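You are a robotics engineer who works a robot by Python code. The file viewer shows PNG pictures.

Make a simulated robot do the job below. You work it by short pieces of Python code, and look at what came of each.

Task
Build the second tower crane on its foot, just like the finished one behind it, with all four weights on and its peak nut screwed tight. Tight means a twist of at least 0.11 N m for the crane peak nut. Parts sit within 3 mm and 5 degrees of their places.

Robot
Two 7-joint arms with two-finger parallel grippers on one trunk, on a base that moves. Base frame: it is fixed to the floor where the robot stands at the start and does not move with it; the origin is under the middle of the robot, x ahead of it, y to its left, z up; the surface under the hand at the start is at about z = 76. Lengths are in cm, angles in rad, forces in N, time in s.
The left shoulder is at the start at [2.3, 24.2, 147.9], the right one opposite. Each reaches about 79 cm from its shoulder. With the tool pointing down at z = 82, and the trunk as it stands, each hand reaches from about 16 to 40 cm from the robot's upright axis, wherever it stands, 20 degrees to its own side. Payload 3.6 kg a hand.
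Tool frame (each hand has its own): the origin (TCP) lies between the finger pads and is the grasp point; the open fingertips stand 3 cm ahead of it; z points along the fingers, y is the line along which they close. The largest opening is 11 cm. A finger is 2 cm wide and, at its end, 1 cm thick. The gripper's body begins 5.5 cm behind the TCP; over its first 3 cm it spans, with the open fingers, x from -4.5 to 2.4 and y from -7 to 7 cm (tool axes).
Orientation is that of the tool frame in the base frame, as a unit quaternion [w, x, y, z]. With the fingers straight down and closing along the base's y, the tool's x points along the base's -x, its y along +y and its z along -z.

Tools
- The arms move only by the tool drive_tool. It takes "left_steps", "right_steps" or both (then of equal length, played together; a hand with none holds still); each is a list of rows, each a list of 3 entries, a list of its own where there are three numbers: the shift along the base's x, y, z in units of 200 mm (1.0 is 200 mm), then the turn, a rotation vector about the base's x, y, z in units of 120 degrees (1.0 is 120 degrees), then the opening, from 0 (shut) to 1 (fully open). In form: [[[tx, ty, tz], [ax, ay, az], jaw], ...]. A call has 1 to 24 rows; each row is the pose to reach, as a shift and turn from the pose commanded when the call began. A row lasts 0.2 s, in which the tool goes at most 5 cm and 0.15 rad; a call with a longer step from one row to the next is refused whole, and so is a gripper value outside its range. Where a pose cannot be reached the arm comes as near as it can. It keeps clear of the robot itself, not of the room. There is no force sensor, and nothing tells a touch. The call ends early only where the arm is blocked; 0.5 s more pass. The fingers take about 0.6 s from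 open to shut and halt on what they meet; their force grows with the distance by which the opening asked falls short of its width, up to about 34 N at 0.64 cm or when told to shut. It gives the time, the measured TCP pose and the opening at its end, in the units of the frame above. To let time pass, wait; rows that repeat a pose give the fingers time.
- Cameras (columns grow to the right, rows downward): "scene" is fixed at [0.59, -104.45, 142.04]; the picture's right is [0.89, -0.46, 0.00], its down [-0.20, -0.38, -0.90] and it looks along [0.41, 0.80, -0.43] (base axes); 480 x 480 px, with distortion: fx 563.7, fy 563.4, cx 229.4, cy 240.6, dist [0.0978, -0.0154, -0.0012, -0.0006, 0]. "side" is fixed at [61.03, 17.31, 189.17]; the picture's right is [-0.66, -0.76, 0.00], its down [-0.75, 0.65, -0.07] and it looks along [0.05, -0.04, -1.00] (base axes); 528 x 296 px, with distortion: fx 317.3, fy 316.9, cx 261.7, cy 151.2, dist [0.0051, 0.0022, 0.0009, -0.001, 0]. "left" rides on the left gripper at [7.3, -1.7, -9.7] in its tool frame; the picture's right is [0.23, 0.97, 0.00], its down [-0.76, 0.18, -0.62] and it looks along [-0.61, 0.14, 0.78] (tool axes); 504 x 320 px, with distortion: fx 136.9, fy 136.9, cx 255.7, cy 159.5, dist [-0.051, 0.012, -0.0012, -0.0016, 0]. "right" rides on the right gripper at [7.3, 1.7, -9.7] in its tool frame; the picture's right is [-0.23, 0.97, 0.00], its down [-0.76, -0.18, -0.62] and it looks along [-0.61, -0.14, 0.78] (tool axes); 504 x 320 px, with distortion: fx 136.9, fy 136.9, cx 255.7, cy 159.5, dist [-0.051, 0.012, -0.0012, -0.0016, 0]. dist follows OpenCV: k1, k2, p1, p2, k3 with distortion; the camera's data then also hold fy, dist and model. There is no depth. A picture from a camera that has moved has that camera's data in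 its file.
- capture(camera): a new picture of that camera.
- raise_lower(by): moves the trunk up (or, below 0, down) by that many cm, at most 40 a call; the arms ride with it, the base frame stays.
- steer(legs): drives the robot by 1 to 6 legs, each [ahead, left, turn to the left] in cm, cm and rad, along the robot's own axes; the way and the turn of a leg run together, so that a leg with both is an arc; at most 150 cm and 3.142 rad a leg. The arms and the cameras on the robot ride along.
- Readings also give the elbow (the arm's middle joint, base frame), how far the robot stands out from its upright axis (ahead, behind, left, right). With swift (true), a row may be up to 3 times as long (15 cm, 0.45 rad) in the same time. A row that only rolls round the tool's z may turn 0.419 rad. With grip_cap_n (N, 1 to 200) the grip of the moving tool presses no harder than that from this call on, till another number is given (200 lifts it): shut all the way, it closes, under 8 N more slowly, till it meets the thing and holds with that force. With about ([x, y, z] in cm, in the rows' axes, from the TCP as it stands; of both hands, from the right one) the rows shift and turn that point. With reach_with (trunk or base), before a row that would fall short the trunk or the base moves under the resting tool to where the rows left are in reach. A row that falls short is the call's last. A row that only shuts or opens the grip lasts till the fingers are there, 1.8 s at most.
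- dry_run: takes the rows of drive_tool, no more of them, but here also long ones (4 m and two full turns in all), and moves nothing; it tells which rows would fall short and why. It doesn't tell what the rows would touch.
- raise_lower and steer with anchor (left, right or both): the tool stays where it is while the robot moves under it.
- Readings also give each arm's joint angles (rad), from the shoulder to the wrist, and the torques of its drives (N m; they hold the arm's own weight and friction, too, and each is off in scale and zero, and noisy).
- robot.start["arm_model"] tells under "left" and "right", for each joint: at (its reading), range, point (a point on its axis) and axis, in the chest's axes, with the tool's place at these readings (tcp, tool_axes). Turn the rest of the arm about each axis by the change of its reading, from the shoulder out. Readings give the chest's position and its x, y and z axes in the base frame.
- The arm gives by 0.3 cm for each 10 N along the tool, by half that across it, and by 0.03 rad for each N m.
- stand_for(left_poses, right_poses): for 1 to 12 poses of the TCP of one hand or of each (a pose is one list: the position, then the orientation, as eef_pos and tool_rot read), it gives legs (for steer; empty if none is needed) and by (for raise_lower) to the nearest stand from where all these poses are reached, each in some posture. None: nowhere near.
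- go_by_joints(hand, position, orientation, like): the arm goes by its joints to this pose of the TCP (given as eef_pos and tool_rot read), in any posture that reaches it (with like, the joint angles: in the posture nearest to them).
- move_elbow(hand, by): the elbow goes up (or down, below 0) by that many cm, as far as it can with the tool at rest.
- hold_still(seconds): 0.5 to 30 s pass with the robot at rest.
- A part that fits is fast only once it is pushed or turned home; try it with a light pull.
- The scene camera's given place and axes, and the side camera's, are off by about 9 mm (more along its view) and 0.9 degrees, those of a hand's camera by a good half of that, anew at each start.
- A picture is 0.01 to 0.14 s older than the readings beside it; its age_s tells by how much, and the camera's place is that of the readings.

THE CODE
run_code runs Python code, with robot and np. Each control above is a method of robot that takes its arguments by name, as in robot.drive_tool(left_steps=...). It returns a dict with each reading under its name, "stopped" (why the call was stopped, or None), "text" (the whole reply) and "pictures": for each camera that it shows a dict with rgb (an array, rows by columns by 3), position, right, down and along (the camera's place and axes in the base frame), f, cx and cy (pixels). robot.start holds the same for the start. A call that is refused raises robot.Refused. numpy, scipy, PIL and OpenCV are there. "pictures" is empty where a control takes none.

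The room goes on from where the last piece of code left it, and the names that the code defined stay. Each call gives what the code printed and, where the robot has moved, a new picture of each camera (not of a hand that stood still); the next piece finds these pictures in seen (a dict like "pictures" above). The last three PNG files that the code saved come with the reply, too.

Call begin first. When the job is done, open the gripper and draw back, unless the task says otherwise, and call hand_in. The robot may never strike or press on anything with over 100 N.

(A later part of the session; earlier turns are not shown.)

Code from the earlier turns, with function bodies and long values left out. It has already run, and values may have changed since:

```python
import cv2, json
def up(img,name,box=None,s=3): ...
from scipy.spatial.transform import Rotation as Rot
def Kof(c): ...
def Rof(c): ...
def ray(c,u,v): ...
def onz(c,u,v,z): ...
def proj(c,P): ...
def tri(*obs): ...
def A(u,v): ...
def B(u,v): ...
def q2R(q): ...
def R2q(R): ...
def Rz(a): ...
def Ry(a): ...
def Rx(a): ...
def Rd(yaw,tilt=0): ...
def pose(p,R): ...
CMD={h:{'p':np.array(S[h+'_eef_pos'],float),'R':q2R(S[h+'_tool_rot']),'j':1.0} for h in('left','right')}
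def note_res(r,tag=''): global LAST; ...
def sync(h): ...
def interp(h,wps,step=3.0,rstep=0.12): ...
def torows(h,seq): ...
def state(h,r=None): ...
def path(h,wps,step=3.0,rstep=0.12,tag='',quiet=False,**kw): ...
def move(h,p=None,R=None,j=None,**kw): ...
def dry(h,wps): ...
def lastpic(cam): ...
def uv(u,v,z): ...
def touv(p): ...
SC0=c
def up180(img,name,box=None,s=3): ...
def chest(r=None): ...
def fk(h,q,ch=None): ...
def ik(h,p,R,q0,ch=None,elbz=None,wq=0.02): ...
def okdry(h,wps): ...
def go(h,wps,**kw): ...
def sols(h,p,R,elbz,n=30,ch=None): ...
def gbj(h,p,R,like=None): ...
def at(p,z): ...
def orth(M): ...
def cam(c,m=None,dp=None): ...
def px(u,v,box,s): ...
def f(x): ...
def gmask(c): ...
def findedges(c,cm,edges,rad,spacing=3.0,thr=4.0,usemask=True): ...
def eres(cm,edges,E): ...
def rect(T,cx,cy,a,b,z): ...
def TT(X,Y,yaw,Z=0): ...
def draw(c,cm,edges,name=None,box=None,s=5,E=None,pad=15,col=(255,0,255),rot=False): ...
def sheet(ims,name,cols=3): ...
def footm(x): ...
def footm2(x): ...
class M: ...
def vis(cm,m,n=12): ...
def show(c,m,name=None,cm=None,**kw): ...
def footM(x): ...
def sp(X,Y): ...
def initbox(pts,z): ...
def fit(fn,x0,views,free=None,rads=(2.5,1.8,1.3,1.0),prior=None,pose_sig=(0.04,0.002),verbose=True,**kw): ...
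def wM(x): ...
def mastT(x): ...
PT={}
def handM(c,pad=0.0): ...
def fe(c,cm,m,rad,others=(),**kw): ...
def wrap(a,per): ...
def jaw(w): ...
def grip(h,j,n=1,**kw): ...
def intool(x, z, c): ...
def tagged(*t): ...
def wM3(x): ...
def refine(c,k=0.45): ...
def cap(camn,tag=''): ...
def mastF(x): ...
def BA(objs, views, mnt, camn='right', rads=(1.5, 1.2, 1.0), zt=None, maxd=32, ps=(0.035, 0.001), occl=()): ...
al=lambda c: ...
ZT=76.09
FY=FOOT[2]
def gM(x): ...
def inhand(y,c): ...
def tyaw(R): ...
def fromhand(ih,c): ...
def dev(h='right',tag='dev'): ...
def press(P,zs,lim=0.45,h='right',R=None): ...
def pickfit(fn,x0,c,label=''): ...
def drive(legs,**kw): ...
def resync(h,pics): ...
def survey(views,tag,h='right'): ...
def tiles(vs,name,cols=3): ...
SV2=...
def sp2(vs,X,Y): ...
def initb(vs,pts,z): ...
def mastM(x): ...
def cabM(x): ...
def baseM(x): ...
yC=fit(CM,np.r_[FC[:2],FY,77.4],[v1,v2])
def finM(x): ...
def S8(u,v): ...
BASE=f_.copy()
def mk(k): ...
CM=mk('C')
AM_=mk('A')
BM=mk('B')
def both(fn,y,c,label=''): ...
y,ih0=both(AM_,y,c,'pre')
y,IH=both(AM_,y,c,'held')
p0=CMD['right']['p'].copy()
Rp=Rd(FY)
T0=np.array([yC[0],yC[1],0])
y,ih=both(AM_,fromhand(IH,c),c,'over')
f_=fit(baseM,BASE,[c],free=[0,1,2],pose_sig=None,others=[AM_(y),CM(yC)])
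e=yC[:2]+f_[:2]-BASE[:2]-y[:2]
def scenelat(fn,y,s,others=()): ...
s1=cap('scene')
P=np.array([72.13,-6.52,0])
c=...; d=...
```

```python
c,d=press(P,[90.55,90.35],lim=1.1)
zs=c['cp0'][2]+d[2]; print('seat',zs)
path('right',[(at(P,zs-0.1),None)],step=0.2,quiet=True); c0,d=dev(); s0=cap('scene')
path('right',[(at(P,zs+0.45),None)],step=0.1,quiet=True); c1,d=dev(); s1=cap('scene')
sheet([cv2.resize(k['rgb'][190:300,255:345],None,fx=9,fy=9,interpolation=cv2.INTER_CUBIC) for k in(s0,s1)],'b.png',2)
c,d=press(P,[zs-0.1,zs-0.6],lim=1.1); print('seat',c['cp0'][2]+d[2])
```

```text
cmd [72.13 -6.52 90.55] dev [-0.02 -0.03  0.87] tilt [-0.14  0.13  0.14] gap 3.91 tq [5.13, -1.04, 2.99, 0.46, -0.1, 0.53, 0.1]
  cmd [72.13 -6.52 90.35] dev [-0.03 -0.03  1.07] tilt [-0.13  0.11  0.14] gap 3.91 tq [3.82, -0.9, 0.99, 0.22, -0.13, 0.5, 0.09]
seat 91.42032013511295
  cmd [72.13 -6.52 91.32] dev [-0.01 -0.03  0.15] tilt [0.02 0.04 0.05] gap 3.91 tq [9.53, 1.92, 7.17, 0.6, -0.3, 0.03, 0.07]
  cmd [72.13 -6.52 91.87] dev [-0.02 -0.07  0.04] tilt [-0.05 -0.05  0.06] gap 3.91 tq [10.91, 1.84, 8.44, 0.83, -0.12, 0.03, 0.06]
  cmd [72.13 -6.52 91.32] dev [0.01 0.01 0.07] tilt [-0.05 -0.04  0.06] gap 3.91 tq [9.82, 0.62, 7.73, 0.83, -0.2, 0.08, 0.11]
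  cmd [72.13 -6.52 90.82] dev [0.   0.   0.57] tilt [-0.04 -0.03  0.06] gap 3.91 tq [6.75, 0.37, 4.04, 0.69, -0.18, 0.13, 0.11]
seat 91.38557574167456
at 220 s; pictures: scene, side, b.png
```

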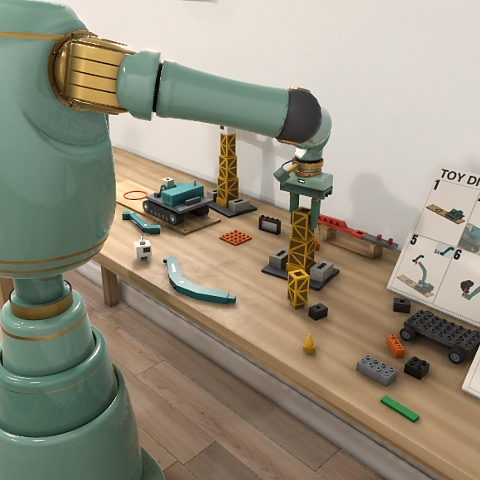

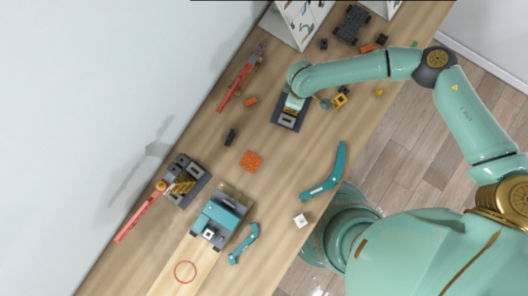

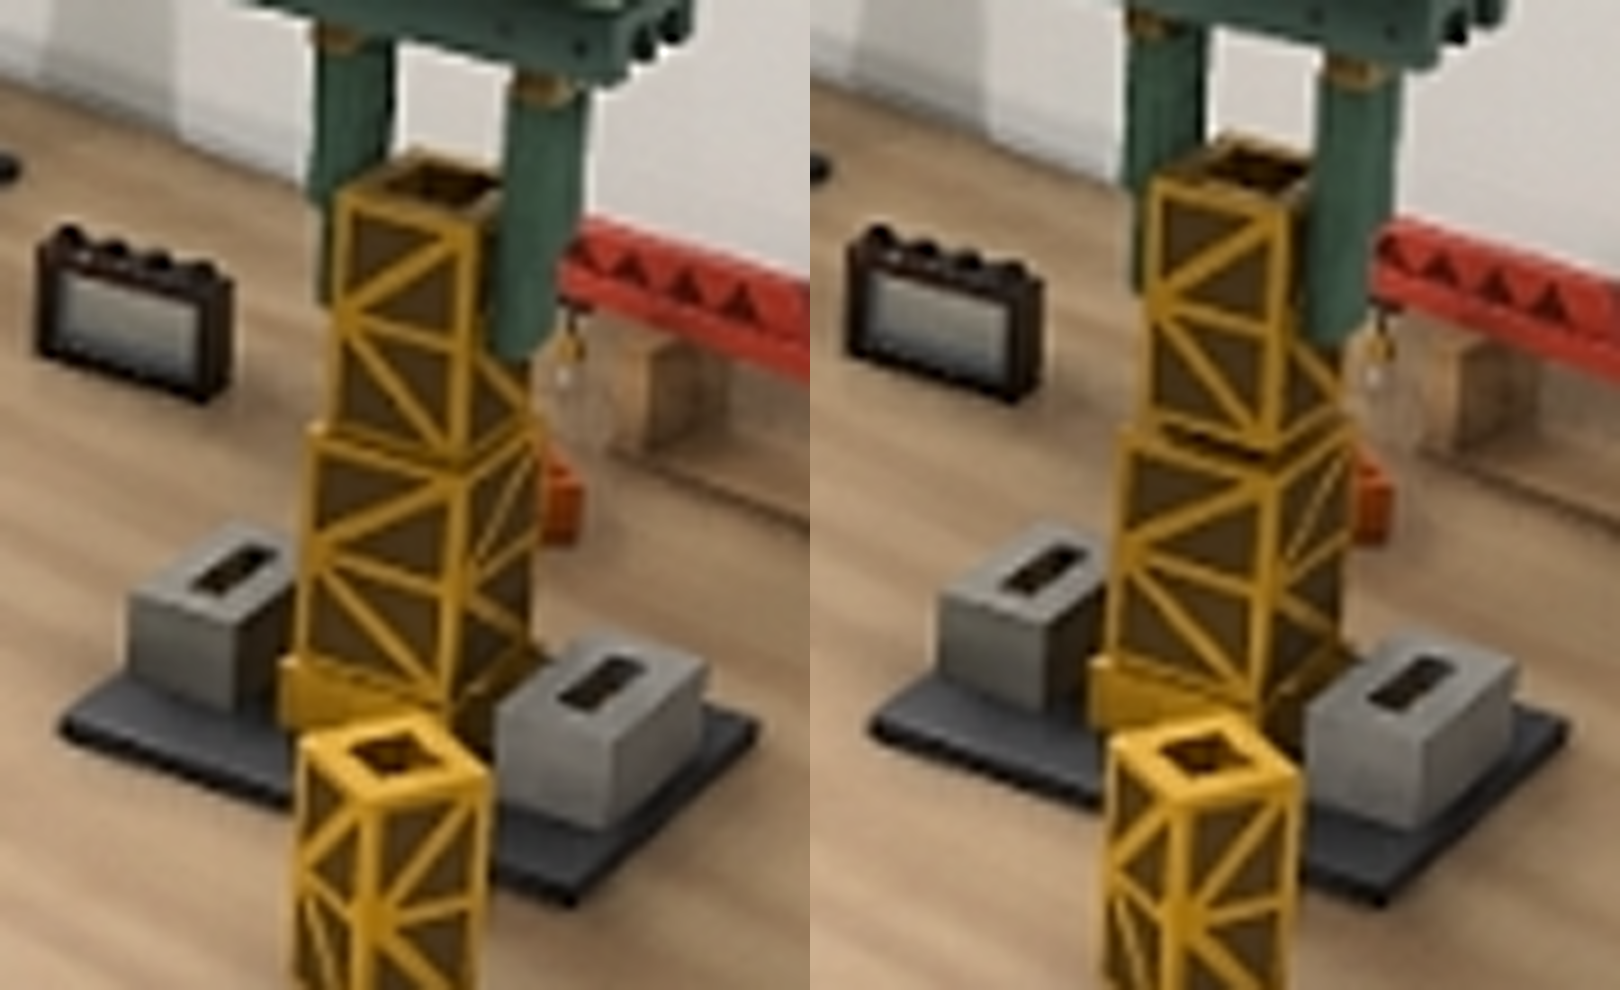

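```python
path('right',[(at(P,91.38),None)],step=0.2,quiet=True)
grip('right',jaw(7.5))
go('right',[(at(P,97),None,None)],step=1.5,quiet=True); v1=cap('right','Aplaced')
go('right',[(at(P,97),Rd(FY+1.57),1.0)],rstep=0.14,quiet=True); v2=cap('right','Aplaced')
go('right',[(at(P,97),Rd(FY+3.0),1.0)],rstep=0.14,quiet=True); v3=cap('right','Aplaced')
yA=fit(AM_,np.r_[yC[:2],FY,84.2],[v1,v2,v3]); print('top',yA[3]+84.18-ZT)
f_=fit(baseM,BASE,[v1,v2,v3],others=[CM(yC),AM_(yA)])
g=PT['B']; yaw=g[2]+np.pi/2
go('right',[(at(P,98),Rd(yaw)),([g[0],g[1],98],Rd(yaw),jaw(5.6)),([g[0],g[1],88],None)],step=2,rstep=0.14)
c=cap('right','Bhover'); y,ih=both(BM,np.r_[g[:3],ZT],c,'hover'); print(y)
```

```text
right p [72.22 -6.45 91.31] err [ 0.09  0.07 -0.07] rot err(deg) [0.   0.   0.09] gap 7.56 
   q [1.386, 0.745, -1.695, 1.358, 1.857, -1.463, 0.901] elb [54.1, -27.0, 120.42] tq [10.43, 0.89, 8.41, 0.71, -0.12, 0.09, 0.09]
fit [72.178, -6.506, 0.473, 84.387] n 157 med px 0.21
top 92.4771929316033
fit [72.129, -6.468, 0.467, 0.157] n 218 med px 0.12
right p [ 62.59 -19.    87.94] err [-0.01 -0.01 -0.06] rot err(deg) [-0.16  0.    0.14] gap 5.57 
   q [1.18, 1.18, -1.648, 1.773, 1.637, -1.314, -0.18] elb [45.73, -38.37, 120.6] tq [7.38, 4.92, 7.76, 2.13, -0.21, 0.04, 0.13]
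hover z fixed [ 0.06 -0.02 11.87] -0.004 z free [ 0.09 -0.02 11.81] bias 0.018 0.013
[ 62.59 -19.08  -0.06  76.09]
at 234 s; pictures: scene, right, side
```

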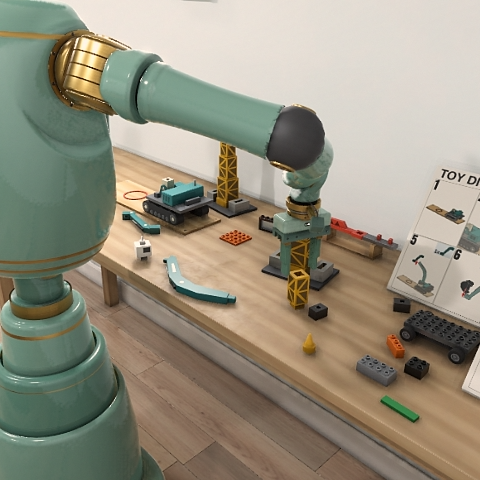

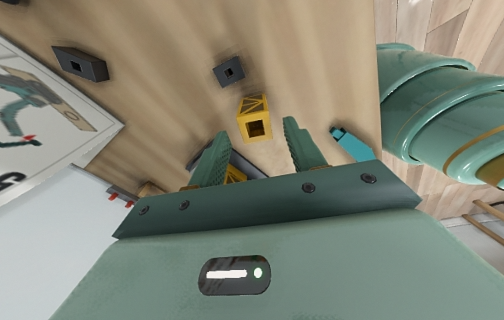

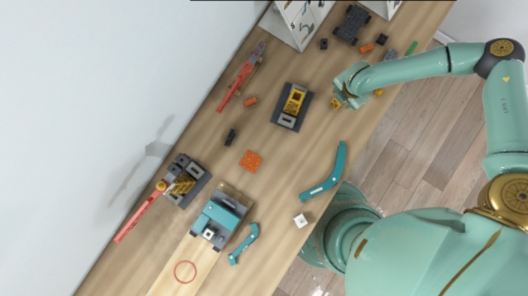

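```python
go('right',[([62.6,-19.04,83.2],None)],step=1.2,quiet=True)
c=cap('right','Bpre'); y,ih0=both(BM,y,c,'pre')
grip('right',0,grip_cap_n=34)
c=cap('right','Bheld'); y,IH=both(BM,y,c,'held')
p0=CMD['right']['p'].copy()
go('right',[(at(p0,85),None)],step=0.6,quiet=True)
Rp=Rd(FY); T0=np.array([yA[0],yA[1],0]); P=T0-Rp@[(0.7*IH[0][0]+0.3*ih0[0][0]),0,0]
go('right',[(at(p0,104),None),(at(P,104),Rp),(at(P,101.2),None)],step=2.5)
c,d=dev(); y,ih=both(BM,fromhand(IH,c),c,'over')
y2=fit(AM_,yA,[c],free=[0,1],pose_sig=None,others=[BM(y)]); print('part',y,'A',yA,'A here',y2)
s1=cap('scene'); print(scenelat(BM,y,s1,[handM(c,0.3)]),scenelat(AM_,yA,s1,[BM(y)]))
show(c,[BM(y),AM_(yA)],'a.png',s=7,pad=25)
```

```text
pre z fixed [-0.19 -0.12  7.08] -0.014 z free [-0.08 -0.08  6.92] bias 0.005 -0.006
right p [ 62.59 -19.08  83.16] err [-0.01 -0.04 -0.04] rot err(deg) [-0.16  0.17  0.14] gap 3.32 
   q [1.112, 1.101, -1.696, 1.646, 1.56, -1.173, -0.237] elb [46.73, -36.8, 118.56] tq [7.29, 4.94, 7.24, 2.1, -0.13, 0.01, 0.1]
held z fixed [-0.21 -0.04  7.09] -0.036 z free [-0.1  -0.01  6.94] bias -0.008 -0.017
right p [ 72.1   -6.52 101.04] err [ 0.1   0.08 -0.16] rot err(deg) [-0.08  0.33  0.2 ] gap 3.3 
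   q [1.592, 0.815, -1.698, 1.499, 2.053, -1.677, 1.023] elb [53.89, -28.4, 125.46] tq [10.43, 0.67, 8.84, 0.25, -0.18, 0.08, 0.05]
  cmd [ 72.   -6.6 101.2] dev [ 0.17  0.02 -0.09] tilt [-0.07  0.24  0.19] gap 3.3 tq [10.43, 0.67, 8.84, 0.25, -0.18, 0.08, 0.05]
over z fixed [-0.22 -0.02  7.09] -0.027 z free [-0.15  0.01  7.  ] bias 0.016 0.008
fit [72.103, -6.463, 0.473, 84.387] n 21 med px 0.37
part [72.25 -6.51 -1.13 94.07] A [72.18 -6.51  0.47 84.39] A here [72.1  -6.46  0.47 84.39]
(np.float64(62.062), array([-0.04,  0.  ]), array([ 0.81, -0.59])) (np.float64(62.11), array([0.05, 0.08]), array([ 0.81, -0.59]))
at 241 s; pictures: scene, right, side, a.png
```

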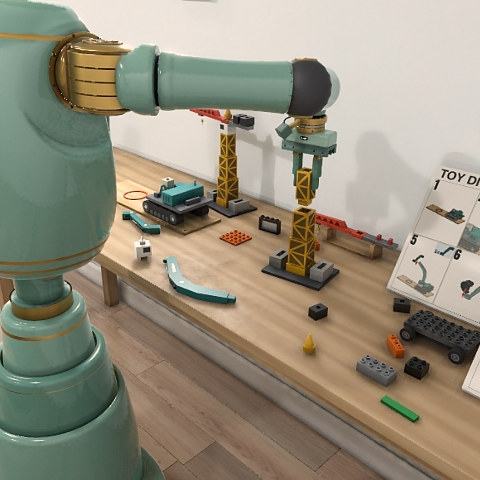

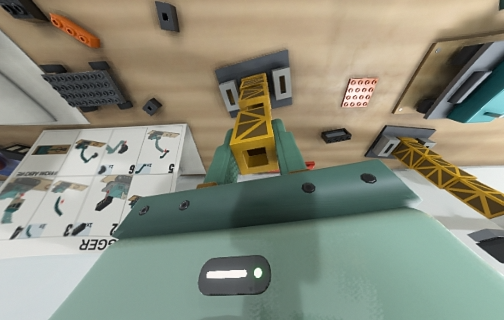

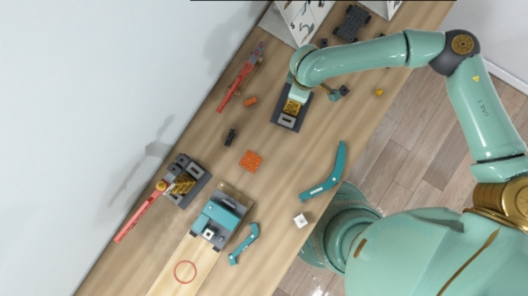

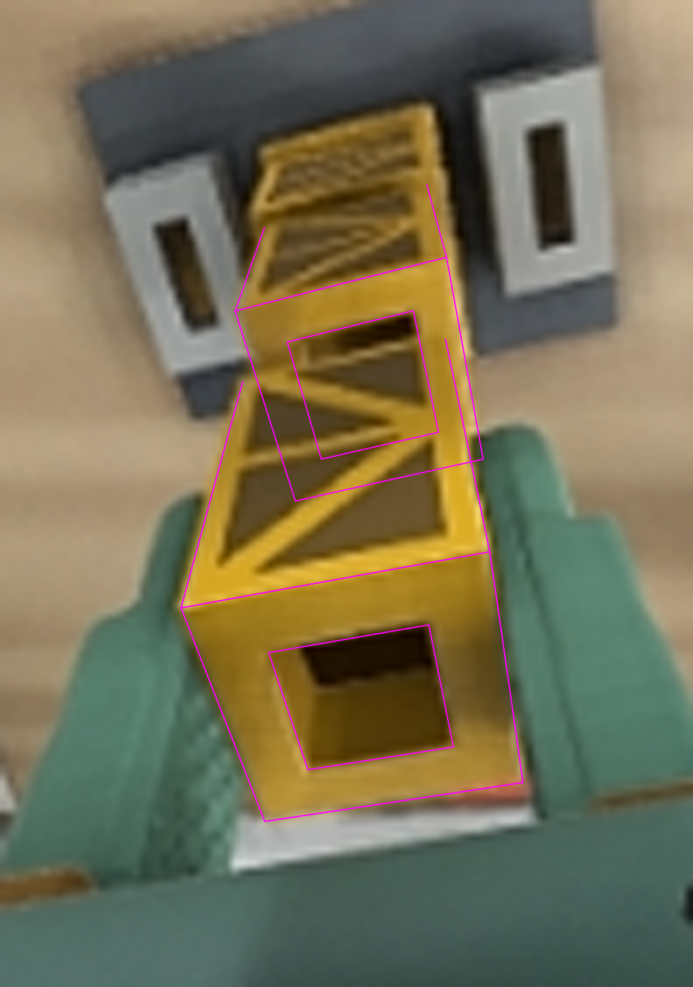

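```python
P=P+np.array([-0.01,0.02,0])
path('right',[(at(P,100),None)],step=0.4,quiet=True)
c,d=press(P,[99.7,99.15],lim=0.2)
if d[2]<0.2: c,d=press(P,[98.7,98.3,97.9,97.6],lim=0.45)
```

```text
cmd [71.99 -6.58 99.7 ] dev [-0.03  0.01 -0.09] tilt [-0.09  0.29  0.23] gap 3.3 tq [10.7, -0.27, 8.87, 0.42, -0.16, 0.07, 0.1]
  cmd [71.99 -6.58 99.15] dev [ 0.04  0.11 -0.08] tilt [-0.07  0.2   0.21] gap 3.3 tq [10.76, -0.08, 8.54, 0.84, -0.15, -0.01, 0.12]
  cmd [71.99 -6.58 98.7 ] dev [ 0.04 -0.02 -0.1 ] tilt [-0.11  0.22  0.17] gap 3.3 tq [10.49, 0.85, 8.81, 0.85, -0.18, 0.05, 0.05]
  cmd [71.99 -6.58 98.3 ] dev [-0.08 -0.01 -0.06] tilt [-0.07  0.26  0.27] gap 3.3 tq [10.29, 0.63, 8.94, 0.1, -0.15, 0.06, 0.07]
  cmd [71.99 -6.58 97.9 ] dev [-0.04 -0.02  0.18] tilt [-0.06  0.23  0.23] gap 3.3 tq [8.68, -0.28, 7.06, 0.06, -0.11, 0.09, 0.07]
  cmd [71.99 -6.58 97.6 ] dev [0.03 0.02 0.55] tilt [-0.09  0.05  0.2 ] gap 3.3 tq [6.51, -1.11, 4.47, 0.51, -0.02, 0.38, 0.07]
held up
at 248 s; pictures: scene, right, side
```

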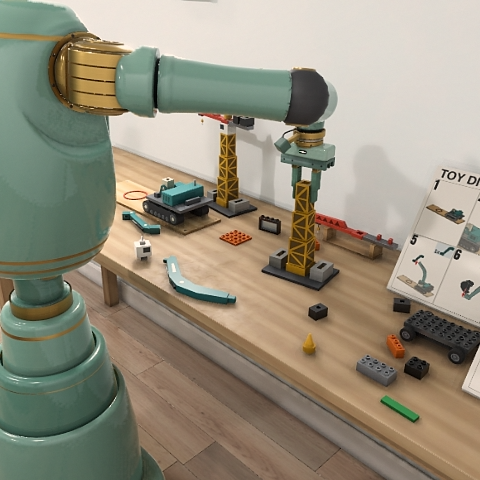

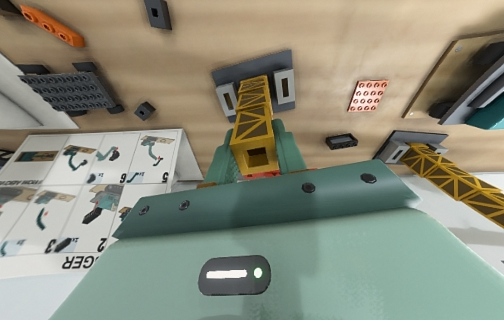

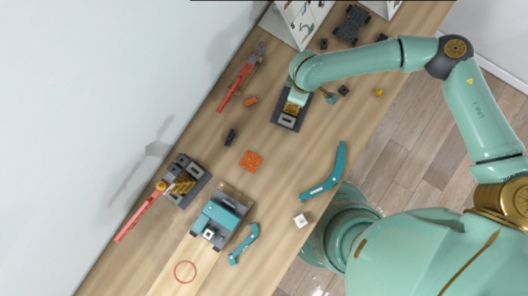

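```python
c,d=press(P,[97.3],lim=1)
path('right',[(at(P,98.1),None)],step=0.2,quiet=True)
grip('right',jaw(7))
go('right',[(at(P,103.5),None,None)],step=1.5,quiet=True); v1=cap('right','Bplaced')
go('right',[(at(P,103.5),Rd(FY+1.57),1.0)],rstep=0.14,quiet=True); v2=cap('right','Bplaced')
go('right',[(at(P,103.5),Rd(FY+3.0),1.0)],rstep=0.14,quiet=True); v3=cap('right','Bplaced')
go('right',[(at(P,103.5),Rd(FY-1.0),1.0)],rstep=0.14); v4=cap('right','Bplaced')
yB=fit(BM,np.r_[yA[:2],FY,91.0],[v1,v2,v3,v4]); print('top',yB[3]+84.18-ZT)
for v in(v1,v2,v3,v4): fit(BM,yB,[v],free=[0,1,2],pose_sig=None)
sheet([show(c,[cabM(PT['cab'])],s=8,pad=8) for c in SV2[1:]+tagged('Cpre')],'cab1.png',4)
```

```text
cmd [71.99 -6.58 97.3 ] dev [ 0.04 -0.01  0.85] tilt [-0.05  0.05  0.2 ] gap 3.3 tq [4.98, -0.84, 2.16, -0.02, -0.21, 0.33, 0.05]
right p [72.04 -6.56 98.08] err [ 0.05  0.02 -0.02] rot err(deg) [-0.16  0.2   0.2 ] gap 7.01 
   q [1.527, 0.803, -1.696, 1.473, 1.983, -1.613, 0.991] elb [53.96, -28.13, 123.72] tq [10.42, 0.88, 8.74, 0.84, -0.13, 0.06, 0.07]
DRY: right hand would fall short: row 2 (row 2: joint 6, 7 at its end (1 is at the shoulder); short by 0.1 cm and 0.698 rad; another posture of the arm reaches the last pose; with reach_with the robot looks for a place from which the rows are in reach)
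Traceback (most recent call last):
  File "code57", line 8, in <module>
    go('right',[(at(P,103.5),Rd(FY-1.0),1.0)],rstep=0.14); v4=cap('right','Bplaced')
    ~~^^^^^^^^^^^^^^^^^^^^^^^^^^^^^^^^^^^^^^^^^^^^^^^^^^^
  File "code12", line 35, in go
    if not okdry(h,wps): raise RuntimeError('not in reach')
                         ^^^^^^^^^^^^^^^^^^^^^^^^^^^^^^^^^^
RuntimeError: not in reach
at 257 s; pictures: scene, right, side
```

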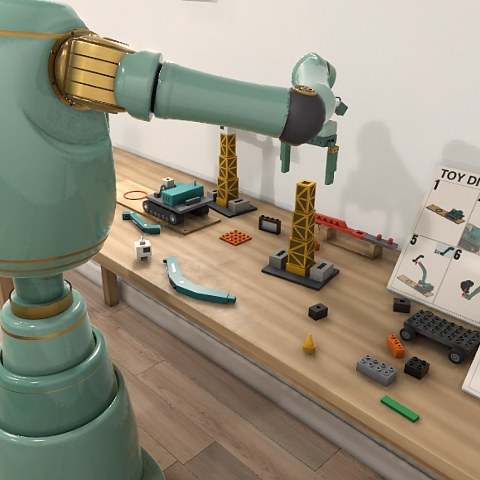

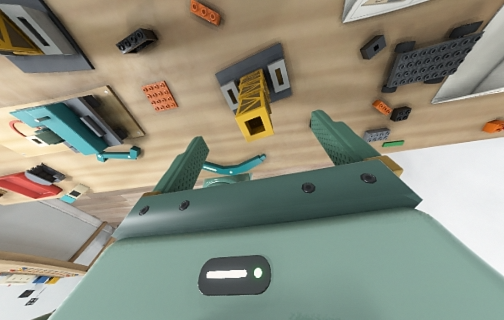

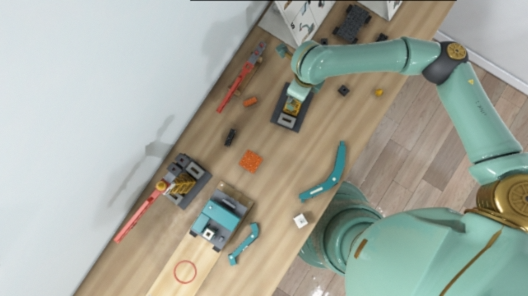

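```python
go('right',[(None,Rd(FY+1.0)),(at(P,103.5),Rd(FY-0.9),1.0)],rstep=0.14); v4=cap('right','Bplaced')
yB=fit(BM,np.r_[yA[:2],FY,91.0],[v1,v2,v3,v4]); print('top',yB[3]+84.18-ZT)
for v in(v1,v2,v3,v4): fit(BM,yB,[v],free=[0,1,2],pose_sig=None)
sheet([show(c,[cabM(PT['cab'])],s=8,pad=8) for c in SV2[1:]+tagged('Cpre')],'cab1.png',4)
```

```text
DRY: right hand would fall short: row 4 (row 4: joint 6, 7 at its end (1 is at the shoulder); short by 0.2 cm and 0.785 rad; another posture of the arm reaches the last pose; with reach_with the robot looks for a place from which the rows are in reach)
Traceback (most recent call last):
  File "code58", line 2, in <module>
    go('right',[(None,Rd(FY+1.0)),(at(P,103.5),Rd(FY-0.9),1.0)],rstep=0.14); v4=cap('right','Bplaced')
    ~~^^^^^^^^^^^^^^^^^^^^^^^^^^^^^^^^^^^^^^^^^^^^^^^^^^^^^^^^^^^^^^^^^^^^^
  File "code12", line 35, in go
    if not okdry(h,wps): raise RuntimeError('not in reach')
                         ^^^^^^^^^^^^^^^^^^^^^^^^^^^^^^^^^^
RuntimeError: not in reach
at 257 s; pictures: scene, side
```

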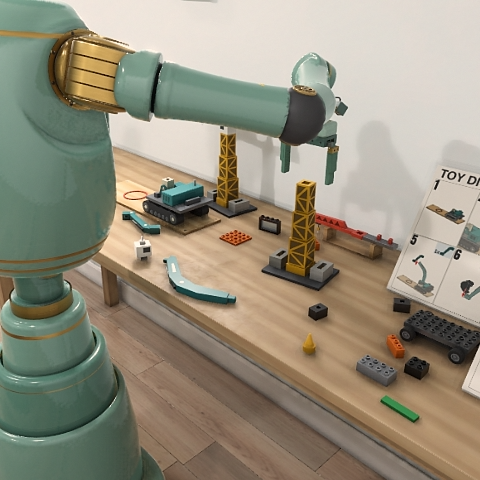

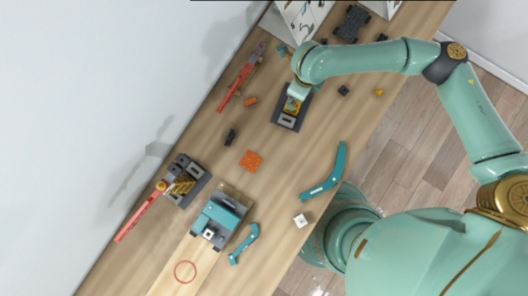

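```python
def torows(h,seq):
    p,R=CMD[h]['p'],CMD[h]['R']; rows=[]; prev=np.zeros(3)
    for a,b,c in seq:
        rv=Rot.from_matrix(b@R.T).as_rotvec(); n=np.linalg.norm(rv)
        if n>1e-6:
            rv=min([rv*(1+2*np.pi*k/n) for k in(-1,0,1)],key=lambda v:np.linalg.norm(v-prev))
        prev=rv; rows.append([((a-p)/20).tolist(),(rv/np.radians(120)).tolist(),float(c)])
    return rows
go('right',[(None,Rd(FY+1.0))],rstep=0.14,quiet=True)
go('right',[(None,Rd(FY-0.9))],rstep=0.14); v4=cap('right','Bplaced')
yB=fit(BM,np.r_[yA[:2],FY,91.0],[v1,v2,v3,v4]); print('top',yB[3]+84.18-ZT)
for v in(v1,v2,v3,v4): fit(BM,yB,[v],free=[0,1,2],pose_sig=None)
sheet([show(c,[cabM(PT['cab'])],s=8,pad=8) for c in SV2[1:]+tagged('Cpre')],'cab1.png',4)
```

```text
right p [ 72.02  -6.58 103.38] err [ 0.03 -0.   -0.12] rot err(deg) [-0.04  0.36 -0.12] gap 10.97 
   q [1.724, 0.813, -1.829, 1.511, 2.129, -1.639, 1.911] elb [53.9, -28.4, 127.93] tq [10.86, -1.18, 8.54, -0.74, -0.04, 0.06, 0.09]
fit [72.109, -6.514, 0.473, 91.195] n 145 med px 0.16
top 99.28453127607614
fit [72.064, -6.533, 0.469, 91.195] n 40 med px 0.22
fit [72.123, -6.536, 0.482, 91.195] n 34 med px 0.14
fit [72.187, -6.518, 0.459, 91.195] n 35 med px 0.17
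fit [72.068, -6.478, 0.482, 91.195] n 40 med px 0.19
at 263 s; pictures: scene, right, side
```

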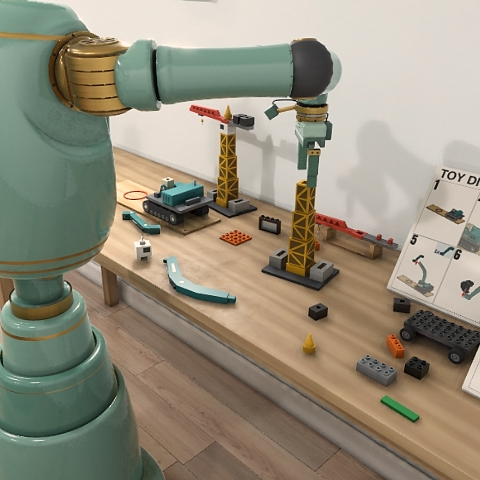

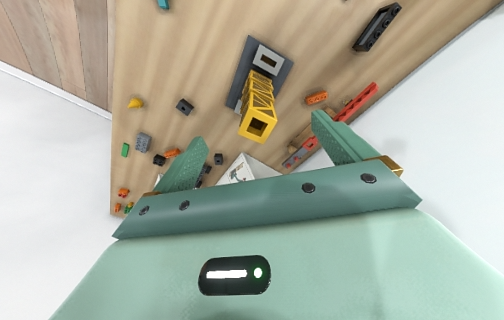

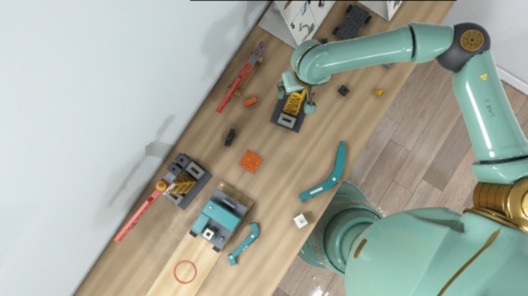

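View /workdir/runs/start0/cab1.png

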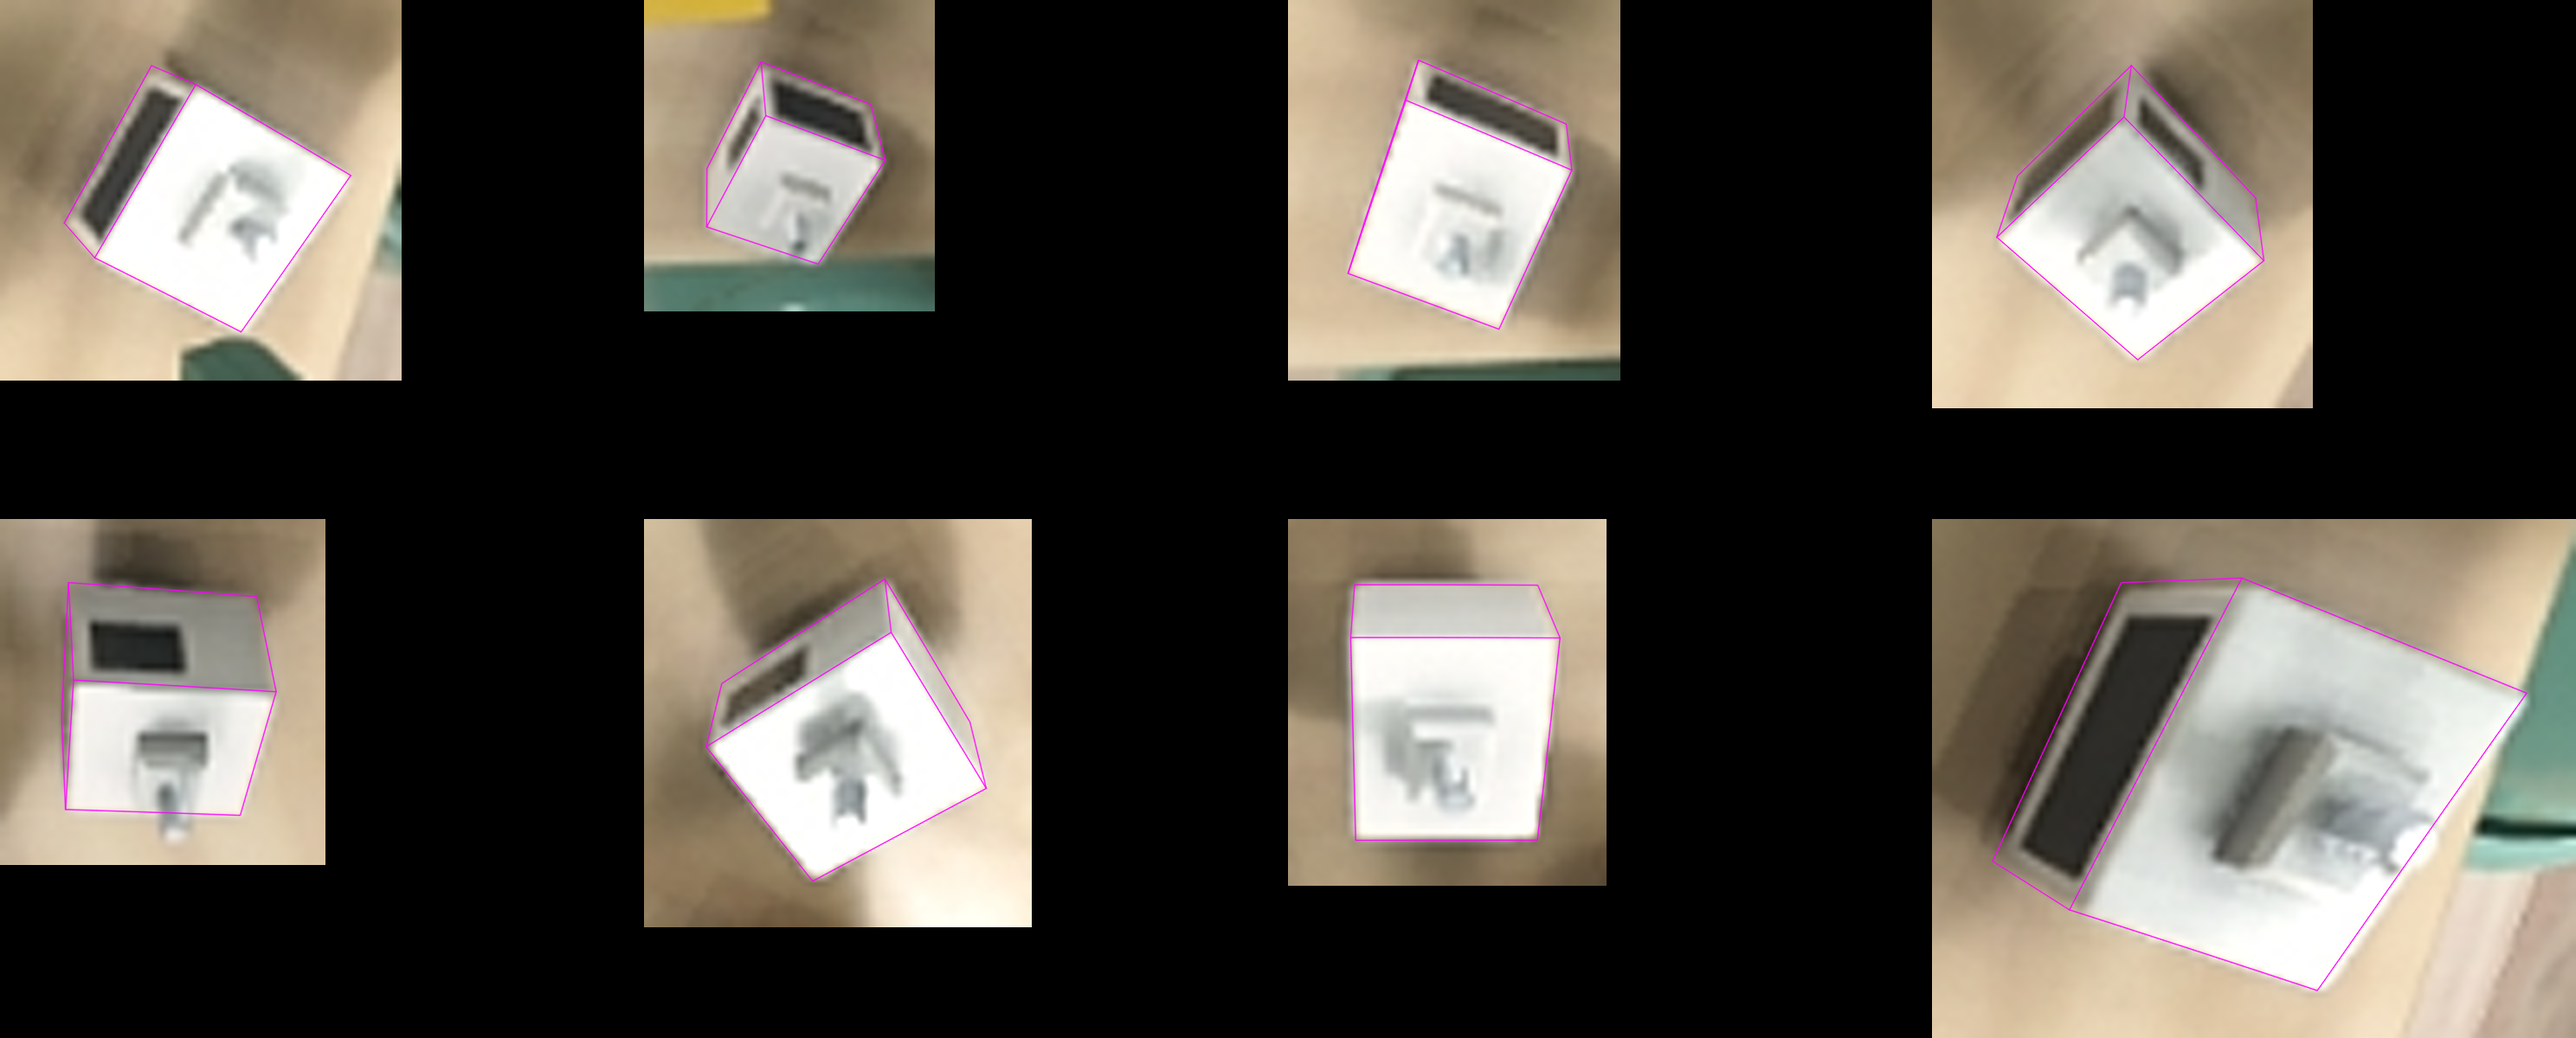

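```python
g=PT['cab']
def cabFull(x,bx=0.0,bh=0.68,bz=1.0,sz=2.6):
    m=M(Rz(x[2]),[x[0],x[1],x[3]]); t=g[5]-ZT
    m.box(0,0,1.89,1.69,1.37,t); m.box(bx,0,bh,bh,t,t+bz); m.box(0,0,.82,.82,0,1.37,top=False); m.box(0,0,.3,.3,t+bz,t+sz,bottom=False); return m
x0=np.r_[g[:3],ZT]
ims=[show(SC0,cabFull(x0),s=16,pad=6),show(SV2[5],cabFull(x0),s=12,pad=8),show(tagged('Cpre')[-1],cabFull(x0),s=8,pad=8)]
sheet(ims,'cab2.png',3)
Pc=CMD['right']['p'].copy()
go('right',[(at(Pc,106),Rd(g[2])),([g[0]+3,g[1]-4,106],None,jaw(5.6)),([g[0],g[1],87],None)],step=2.5)
c=cap('right','cabhover')
```

```text
right p [40.73 17.97 86.95] err [-0.04 -0.08 -0.05] rot err(deg) [-0.1   0.12  0.08] gap 5.65 
   q [1.407, 0.016, -2.059, 1.763, 1.595, -1.361, 2.737] elb [53.81, -4.72, 118.3] tq [8.91, -1.52, 7.88, 2.76, -0.18, 0.09, 0.1]
at 269 s; pictures: scene, right, side
```

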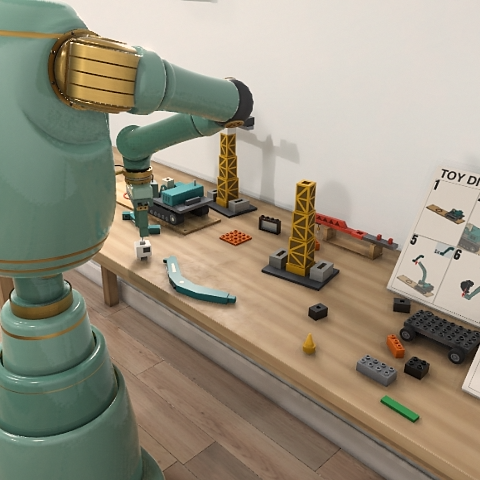

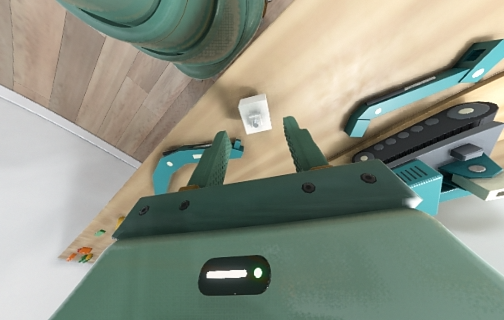

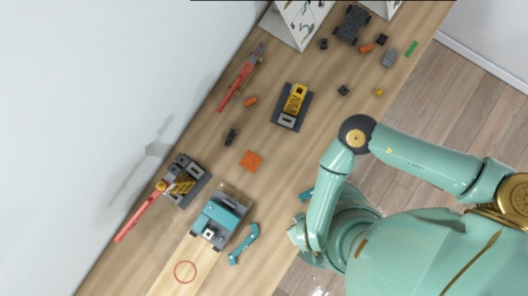

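View /workdir/runs/start0/cab2.png

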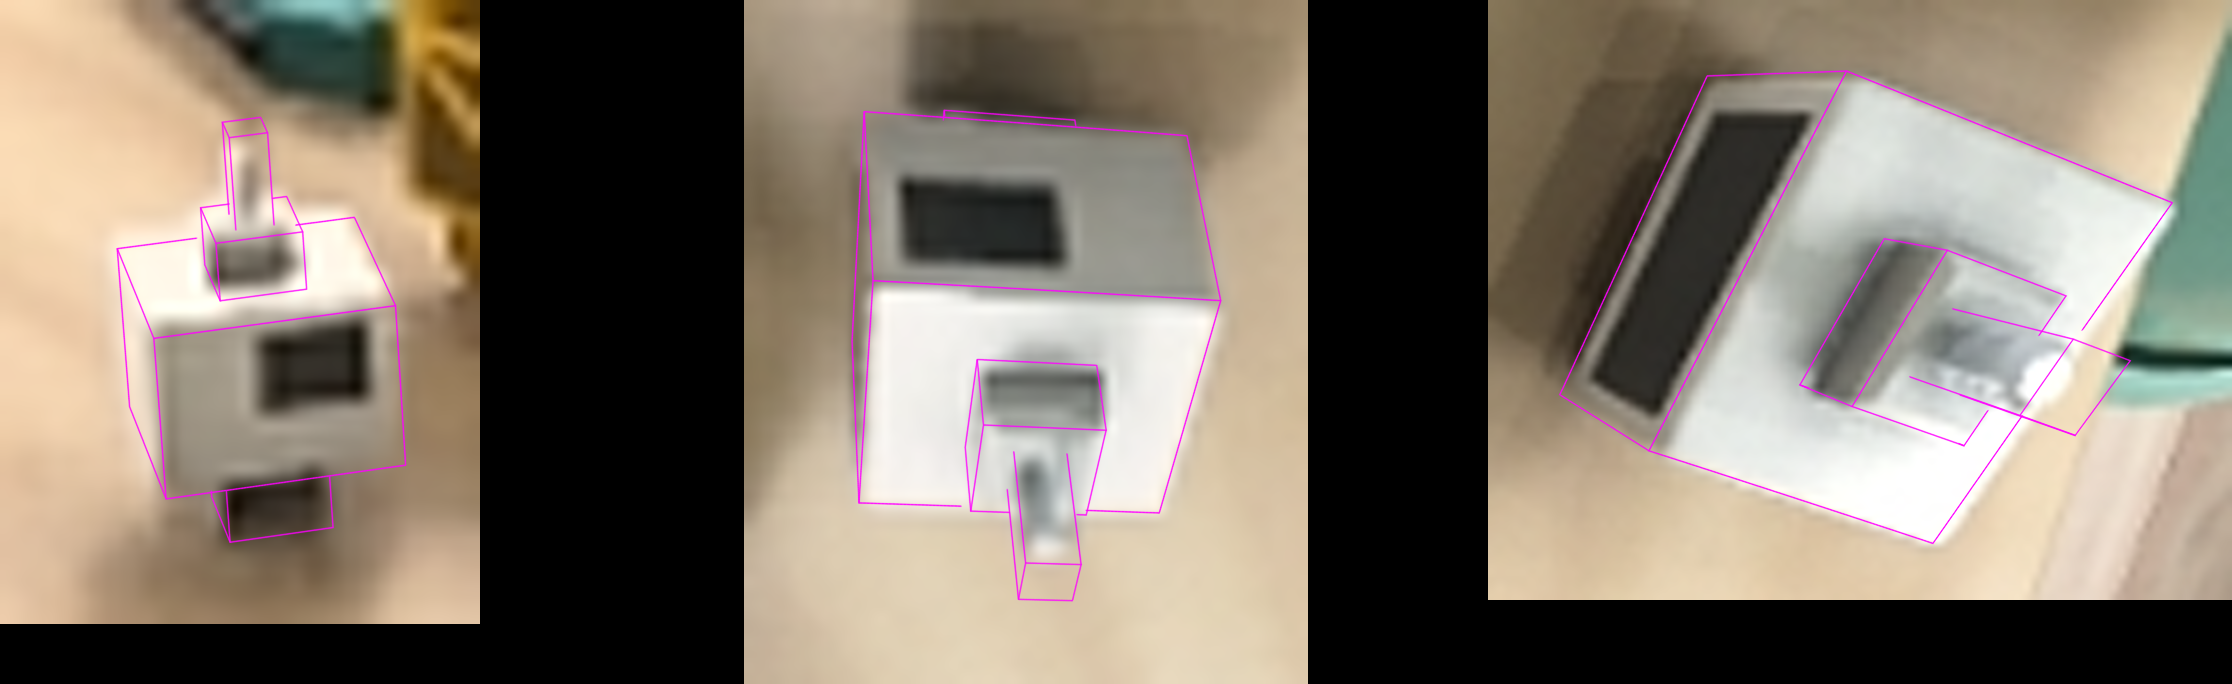

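```python
CH=PT['cab'][5]-ZT
def KM(x):
    b=x[4] if len(x)>4 else 0
    return M(Rz(x[2]),[x[0],x[1],x[3]]).box(0,0,1.895+b,1.695+b,1.37-b,CH).solid(0,0,.7,.7,CH,CH+1.05).solid(0,0,.35,.35,CH,CH+2.2)
y,ih=both(KM,x0,c,'hover'); print(y)
go('right',[([(y[0]+g[0])/2,(y[1]+g[1])/2,80.9],None)],step=1.2,quiet=True)
c=cap('right','cabpre'); y,ih0=both(KM,y,c,'pre'); print('world',inhand(x0,c)[0])
im1=show(c,KM(y),s=8,pad=20)
grip('right',0,grip_cap_n=30)
c=cap('right','cabheld'); y,IH=both(KM,y,c,'held')
sheet([im1,show(c,KM(y),s=8,pad=20)],'a.png',2)
```

```text
hover z fixed [-0.03  0.03 10.89] -0.005 z free [ 0.14  0.07 10.45] bias 0.019 -0.031
[40.79 18.01 -0.18 76.09]
pre z fixed [-0.03 -0.01  4.76] 0.018 z free [1.88 0.38 1.77] bias 0.008 -0.571
world [0.02 0.04 4.76]
right p [40.85 17.93 80.78] err [ 0.07 -0.1  -0.12] rot err(deg) [-0.1   0.12  0.08] gap 3.33 
   q [1.264, -0.007, -2.107, 1.597, 1.48, -1.285, 2.648] elb [51.64, -4.65, 114.29] tq [8.06, -3.4, 7.29, 2.81, -0.12, 0.05, 0.1]
held z fixed [-0.04  0.03  4.75] 0.033 z free [1.85 0.39 1.8 ] bias 0.024 -0.56
at 272 s; pictures: scene, right, side, a.png
```

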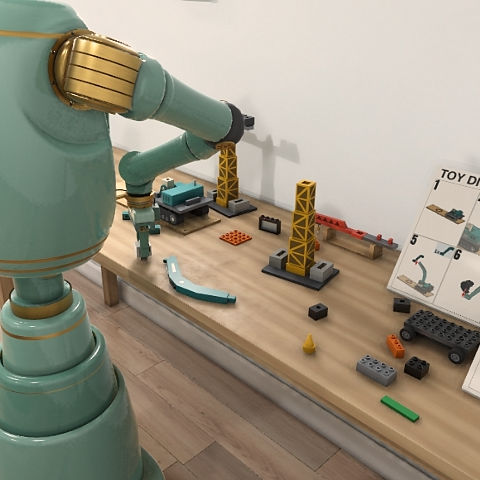

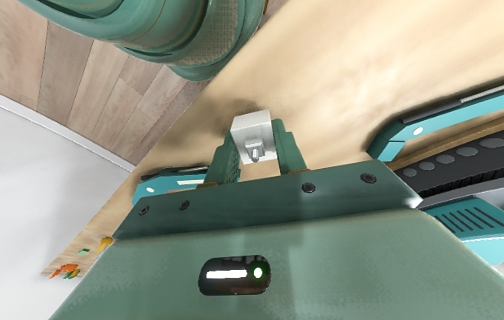

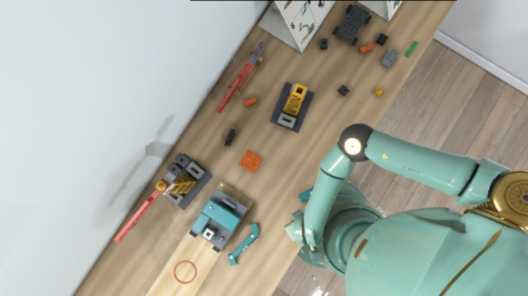

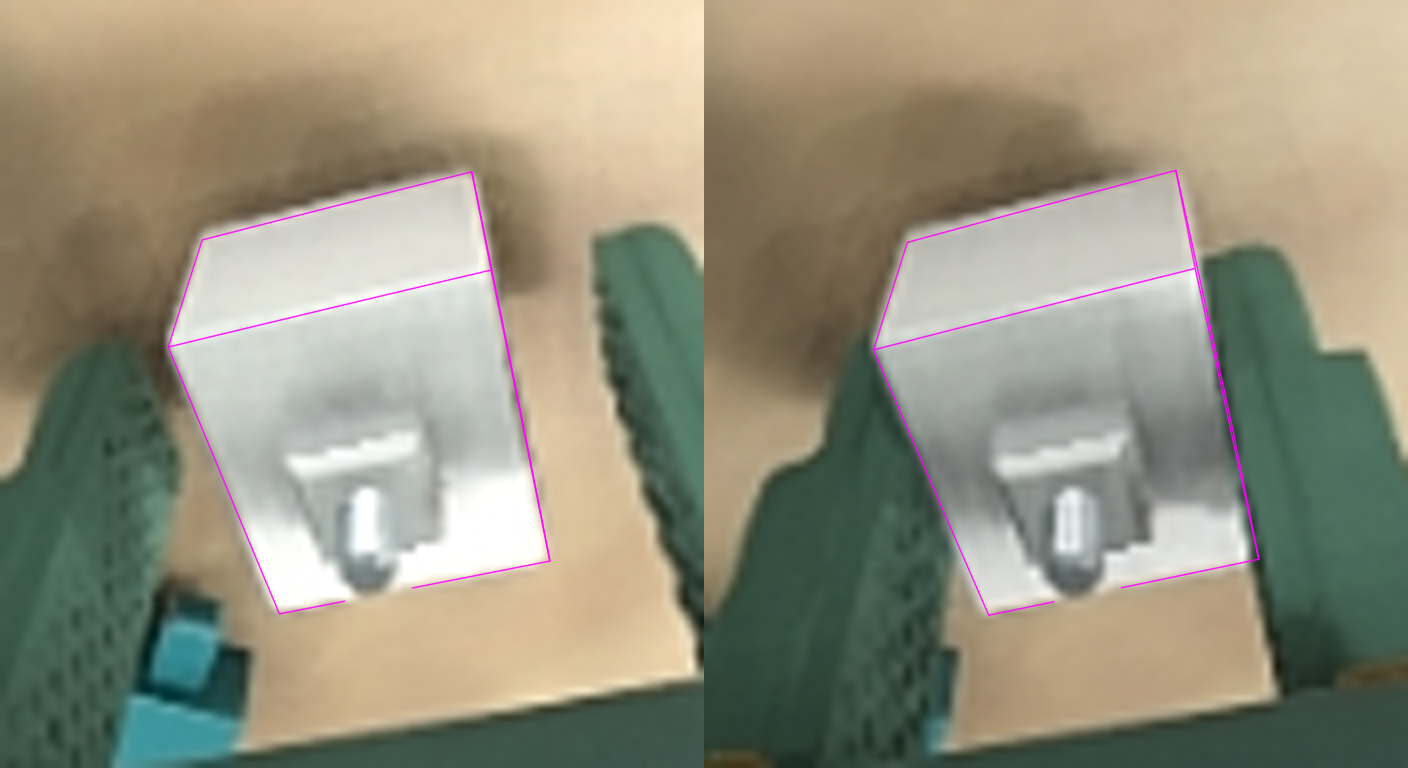

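```python
p0=CMD['right']['p'].copy()
go('right',[(at(p0,83),None)],step=0.6,quiet=True)
Rp=Rd(FY+np.pi/2+0.004); T0=np.array([yB[0],yB[1],0]); P=T0-Rp@[-0.02,0,0]
go('right',[(at(p0,100),None),([48,12,109],Rd(0.9)),(at(P,109),Rp),(at(P,105.6),None)],step=2.5)
c,d=dev(); y=fit(KM,fromhand(IH,c),[c],free=[0,1,2],pose_sig=None); print(inhand(y,c))
y2=fit(BM,yB,[c],free=[0,1],pose_sig=None,others=[KM(y)]); print('part',y,'B',yB,'B here',y2)
s1=cap('scene'); print(scenelat(KM,y,s1,[handM(c,0.3)]),scenelat(BM,yB,s1,[KM(y)]))
sheet([show(c,[KM(y),BM(yB)],s=7,pad=20),show(s1,[cabFull(y),BM(yB)],s=12,pad=10)],'a.png',2)
```

```text
right p [ 72.24  -6.42 105.45] err [ 0.12  0.11 -0.15] rot err(deg) [-0.32 -0.08  0.22] gap 3.33 
   q [1.386, 0.803, -1.262, 1.515, 2.072, -2.065, -0.375] elb [53.4, -28.64, 122.18] tq [10.8, 1.84, 8.8, 2.07, -0.12, 0.02, 0.12]
  cmd [ 72.12  -6.53 105.6 ] dev [ 0.1   0.11 -0.16] tilt [-0.24 -0.11  0.13] gap 3.33 tq [10.8, 1.84, 8.8, 2.07, -0.12, 0.02, 0.12]
fit [72.197, -6.505, 2.028, 100.775] n 27 med px 0.35
(array([ 0.01, -0.02,  4.75]), np.float64(-0.013969853387755471))
fit [72.153, -6.615, 0.473, 91.195] n 17 med px 0.27
part [ 72.2   -6.5    2.03 100.77] B [72.11 -6.51  0.47 91.19] B here [72.15 -6.61  0.47 91.19]
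(np.float64(62.079), array([0.  , 0.27]), array([ 0.81, -0.59])) (np.float64(62.092), array([ 0.06, -0.34]), array([ 0.81, -0.59]))
at 280 s; pictures: scene, right, side, a.png
```

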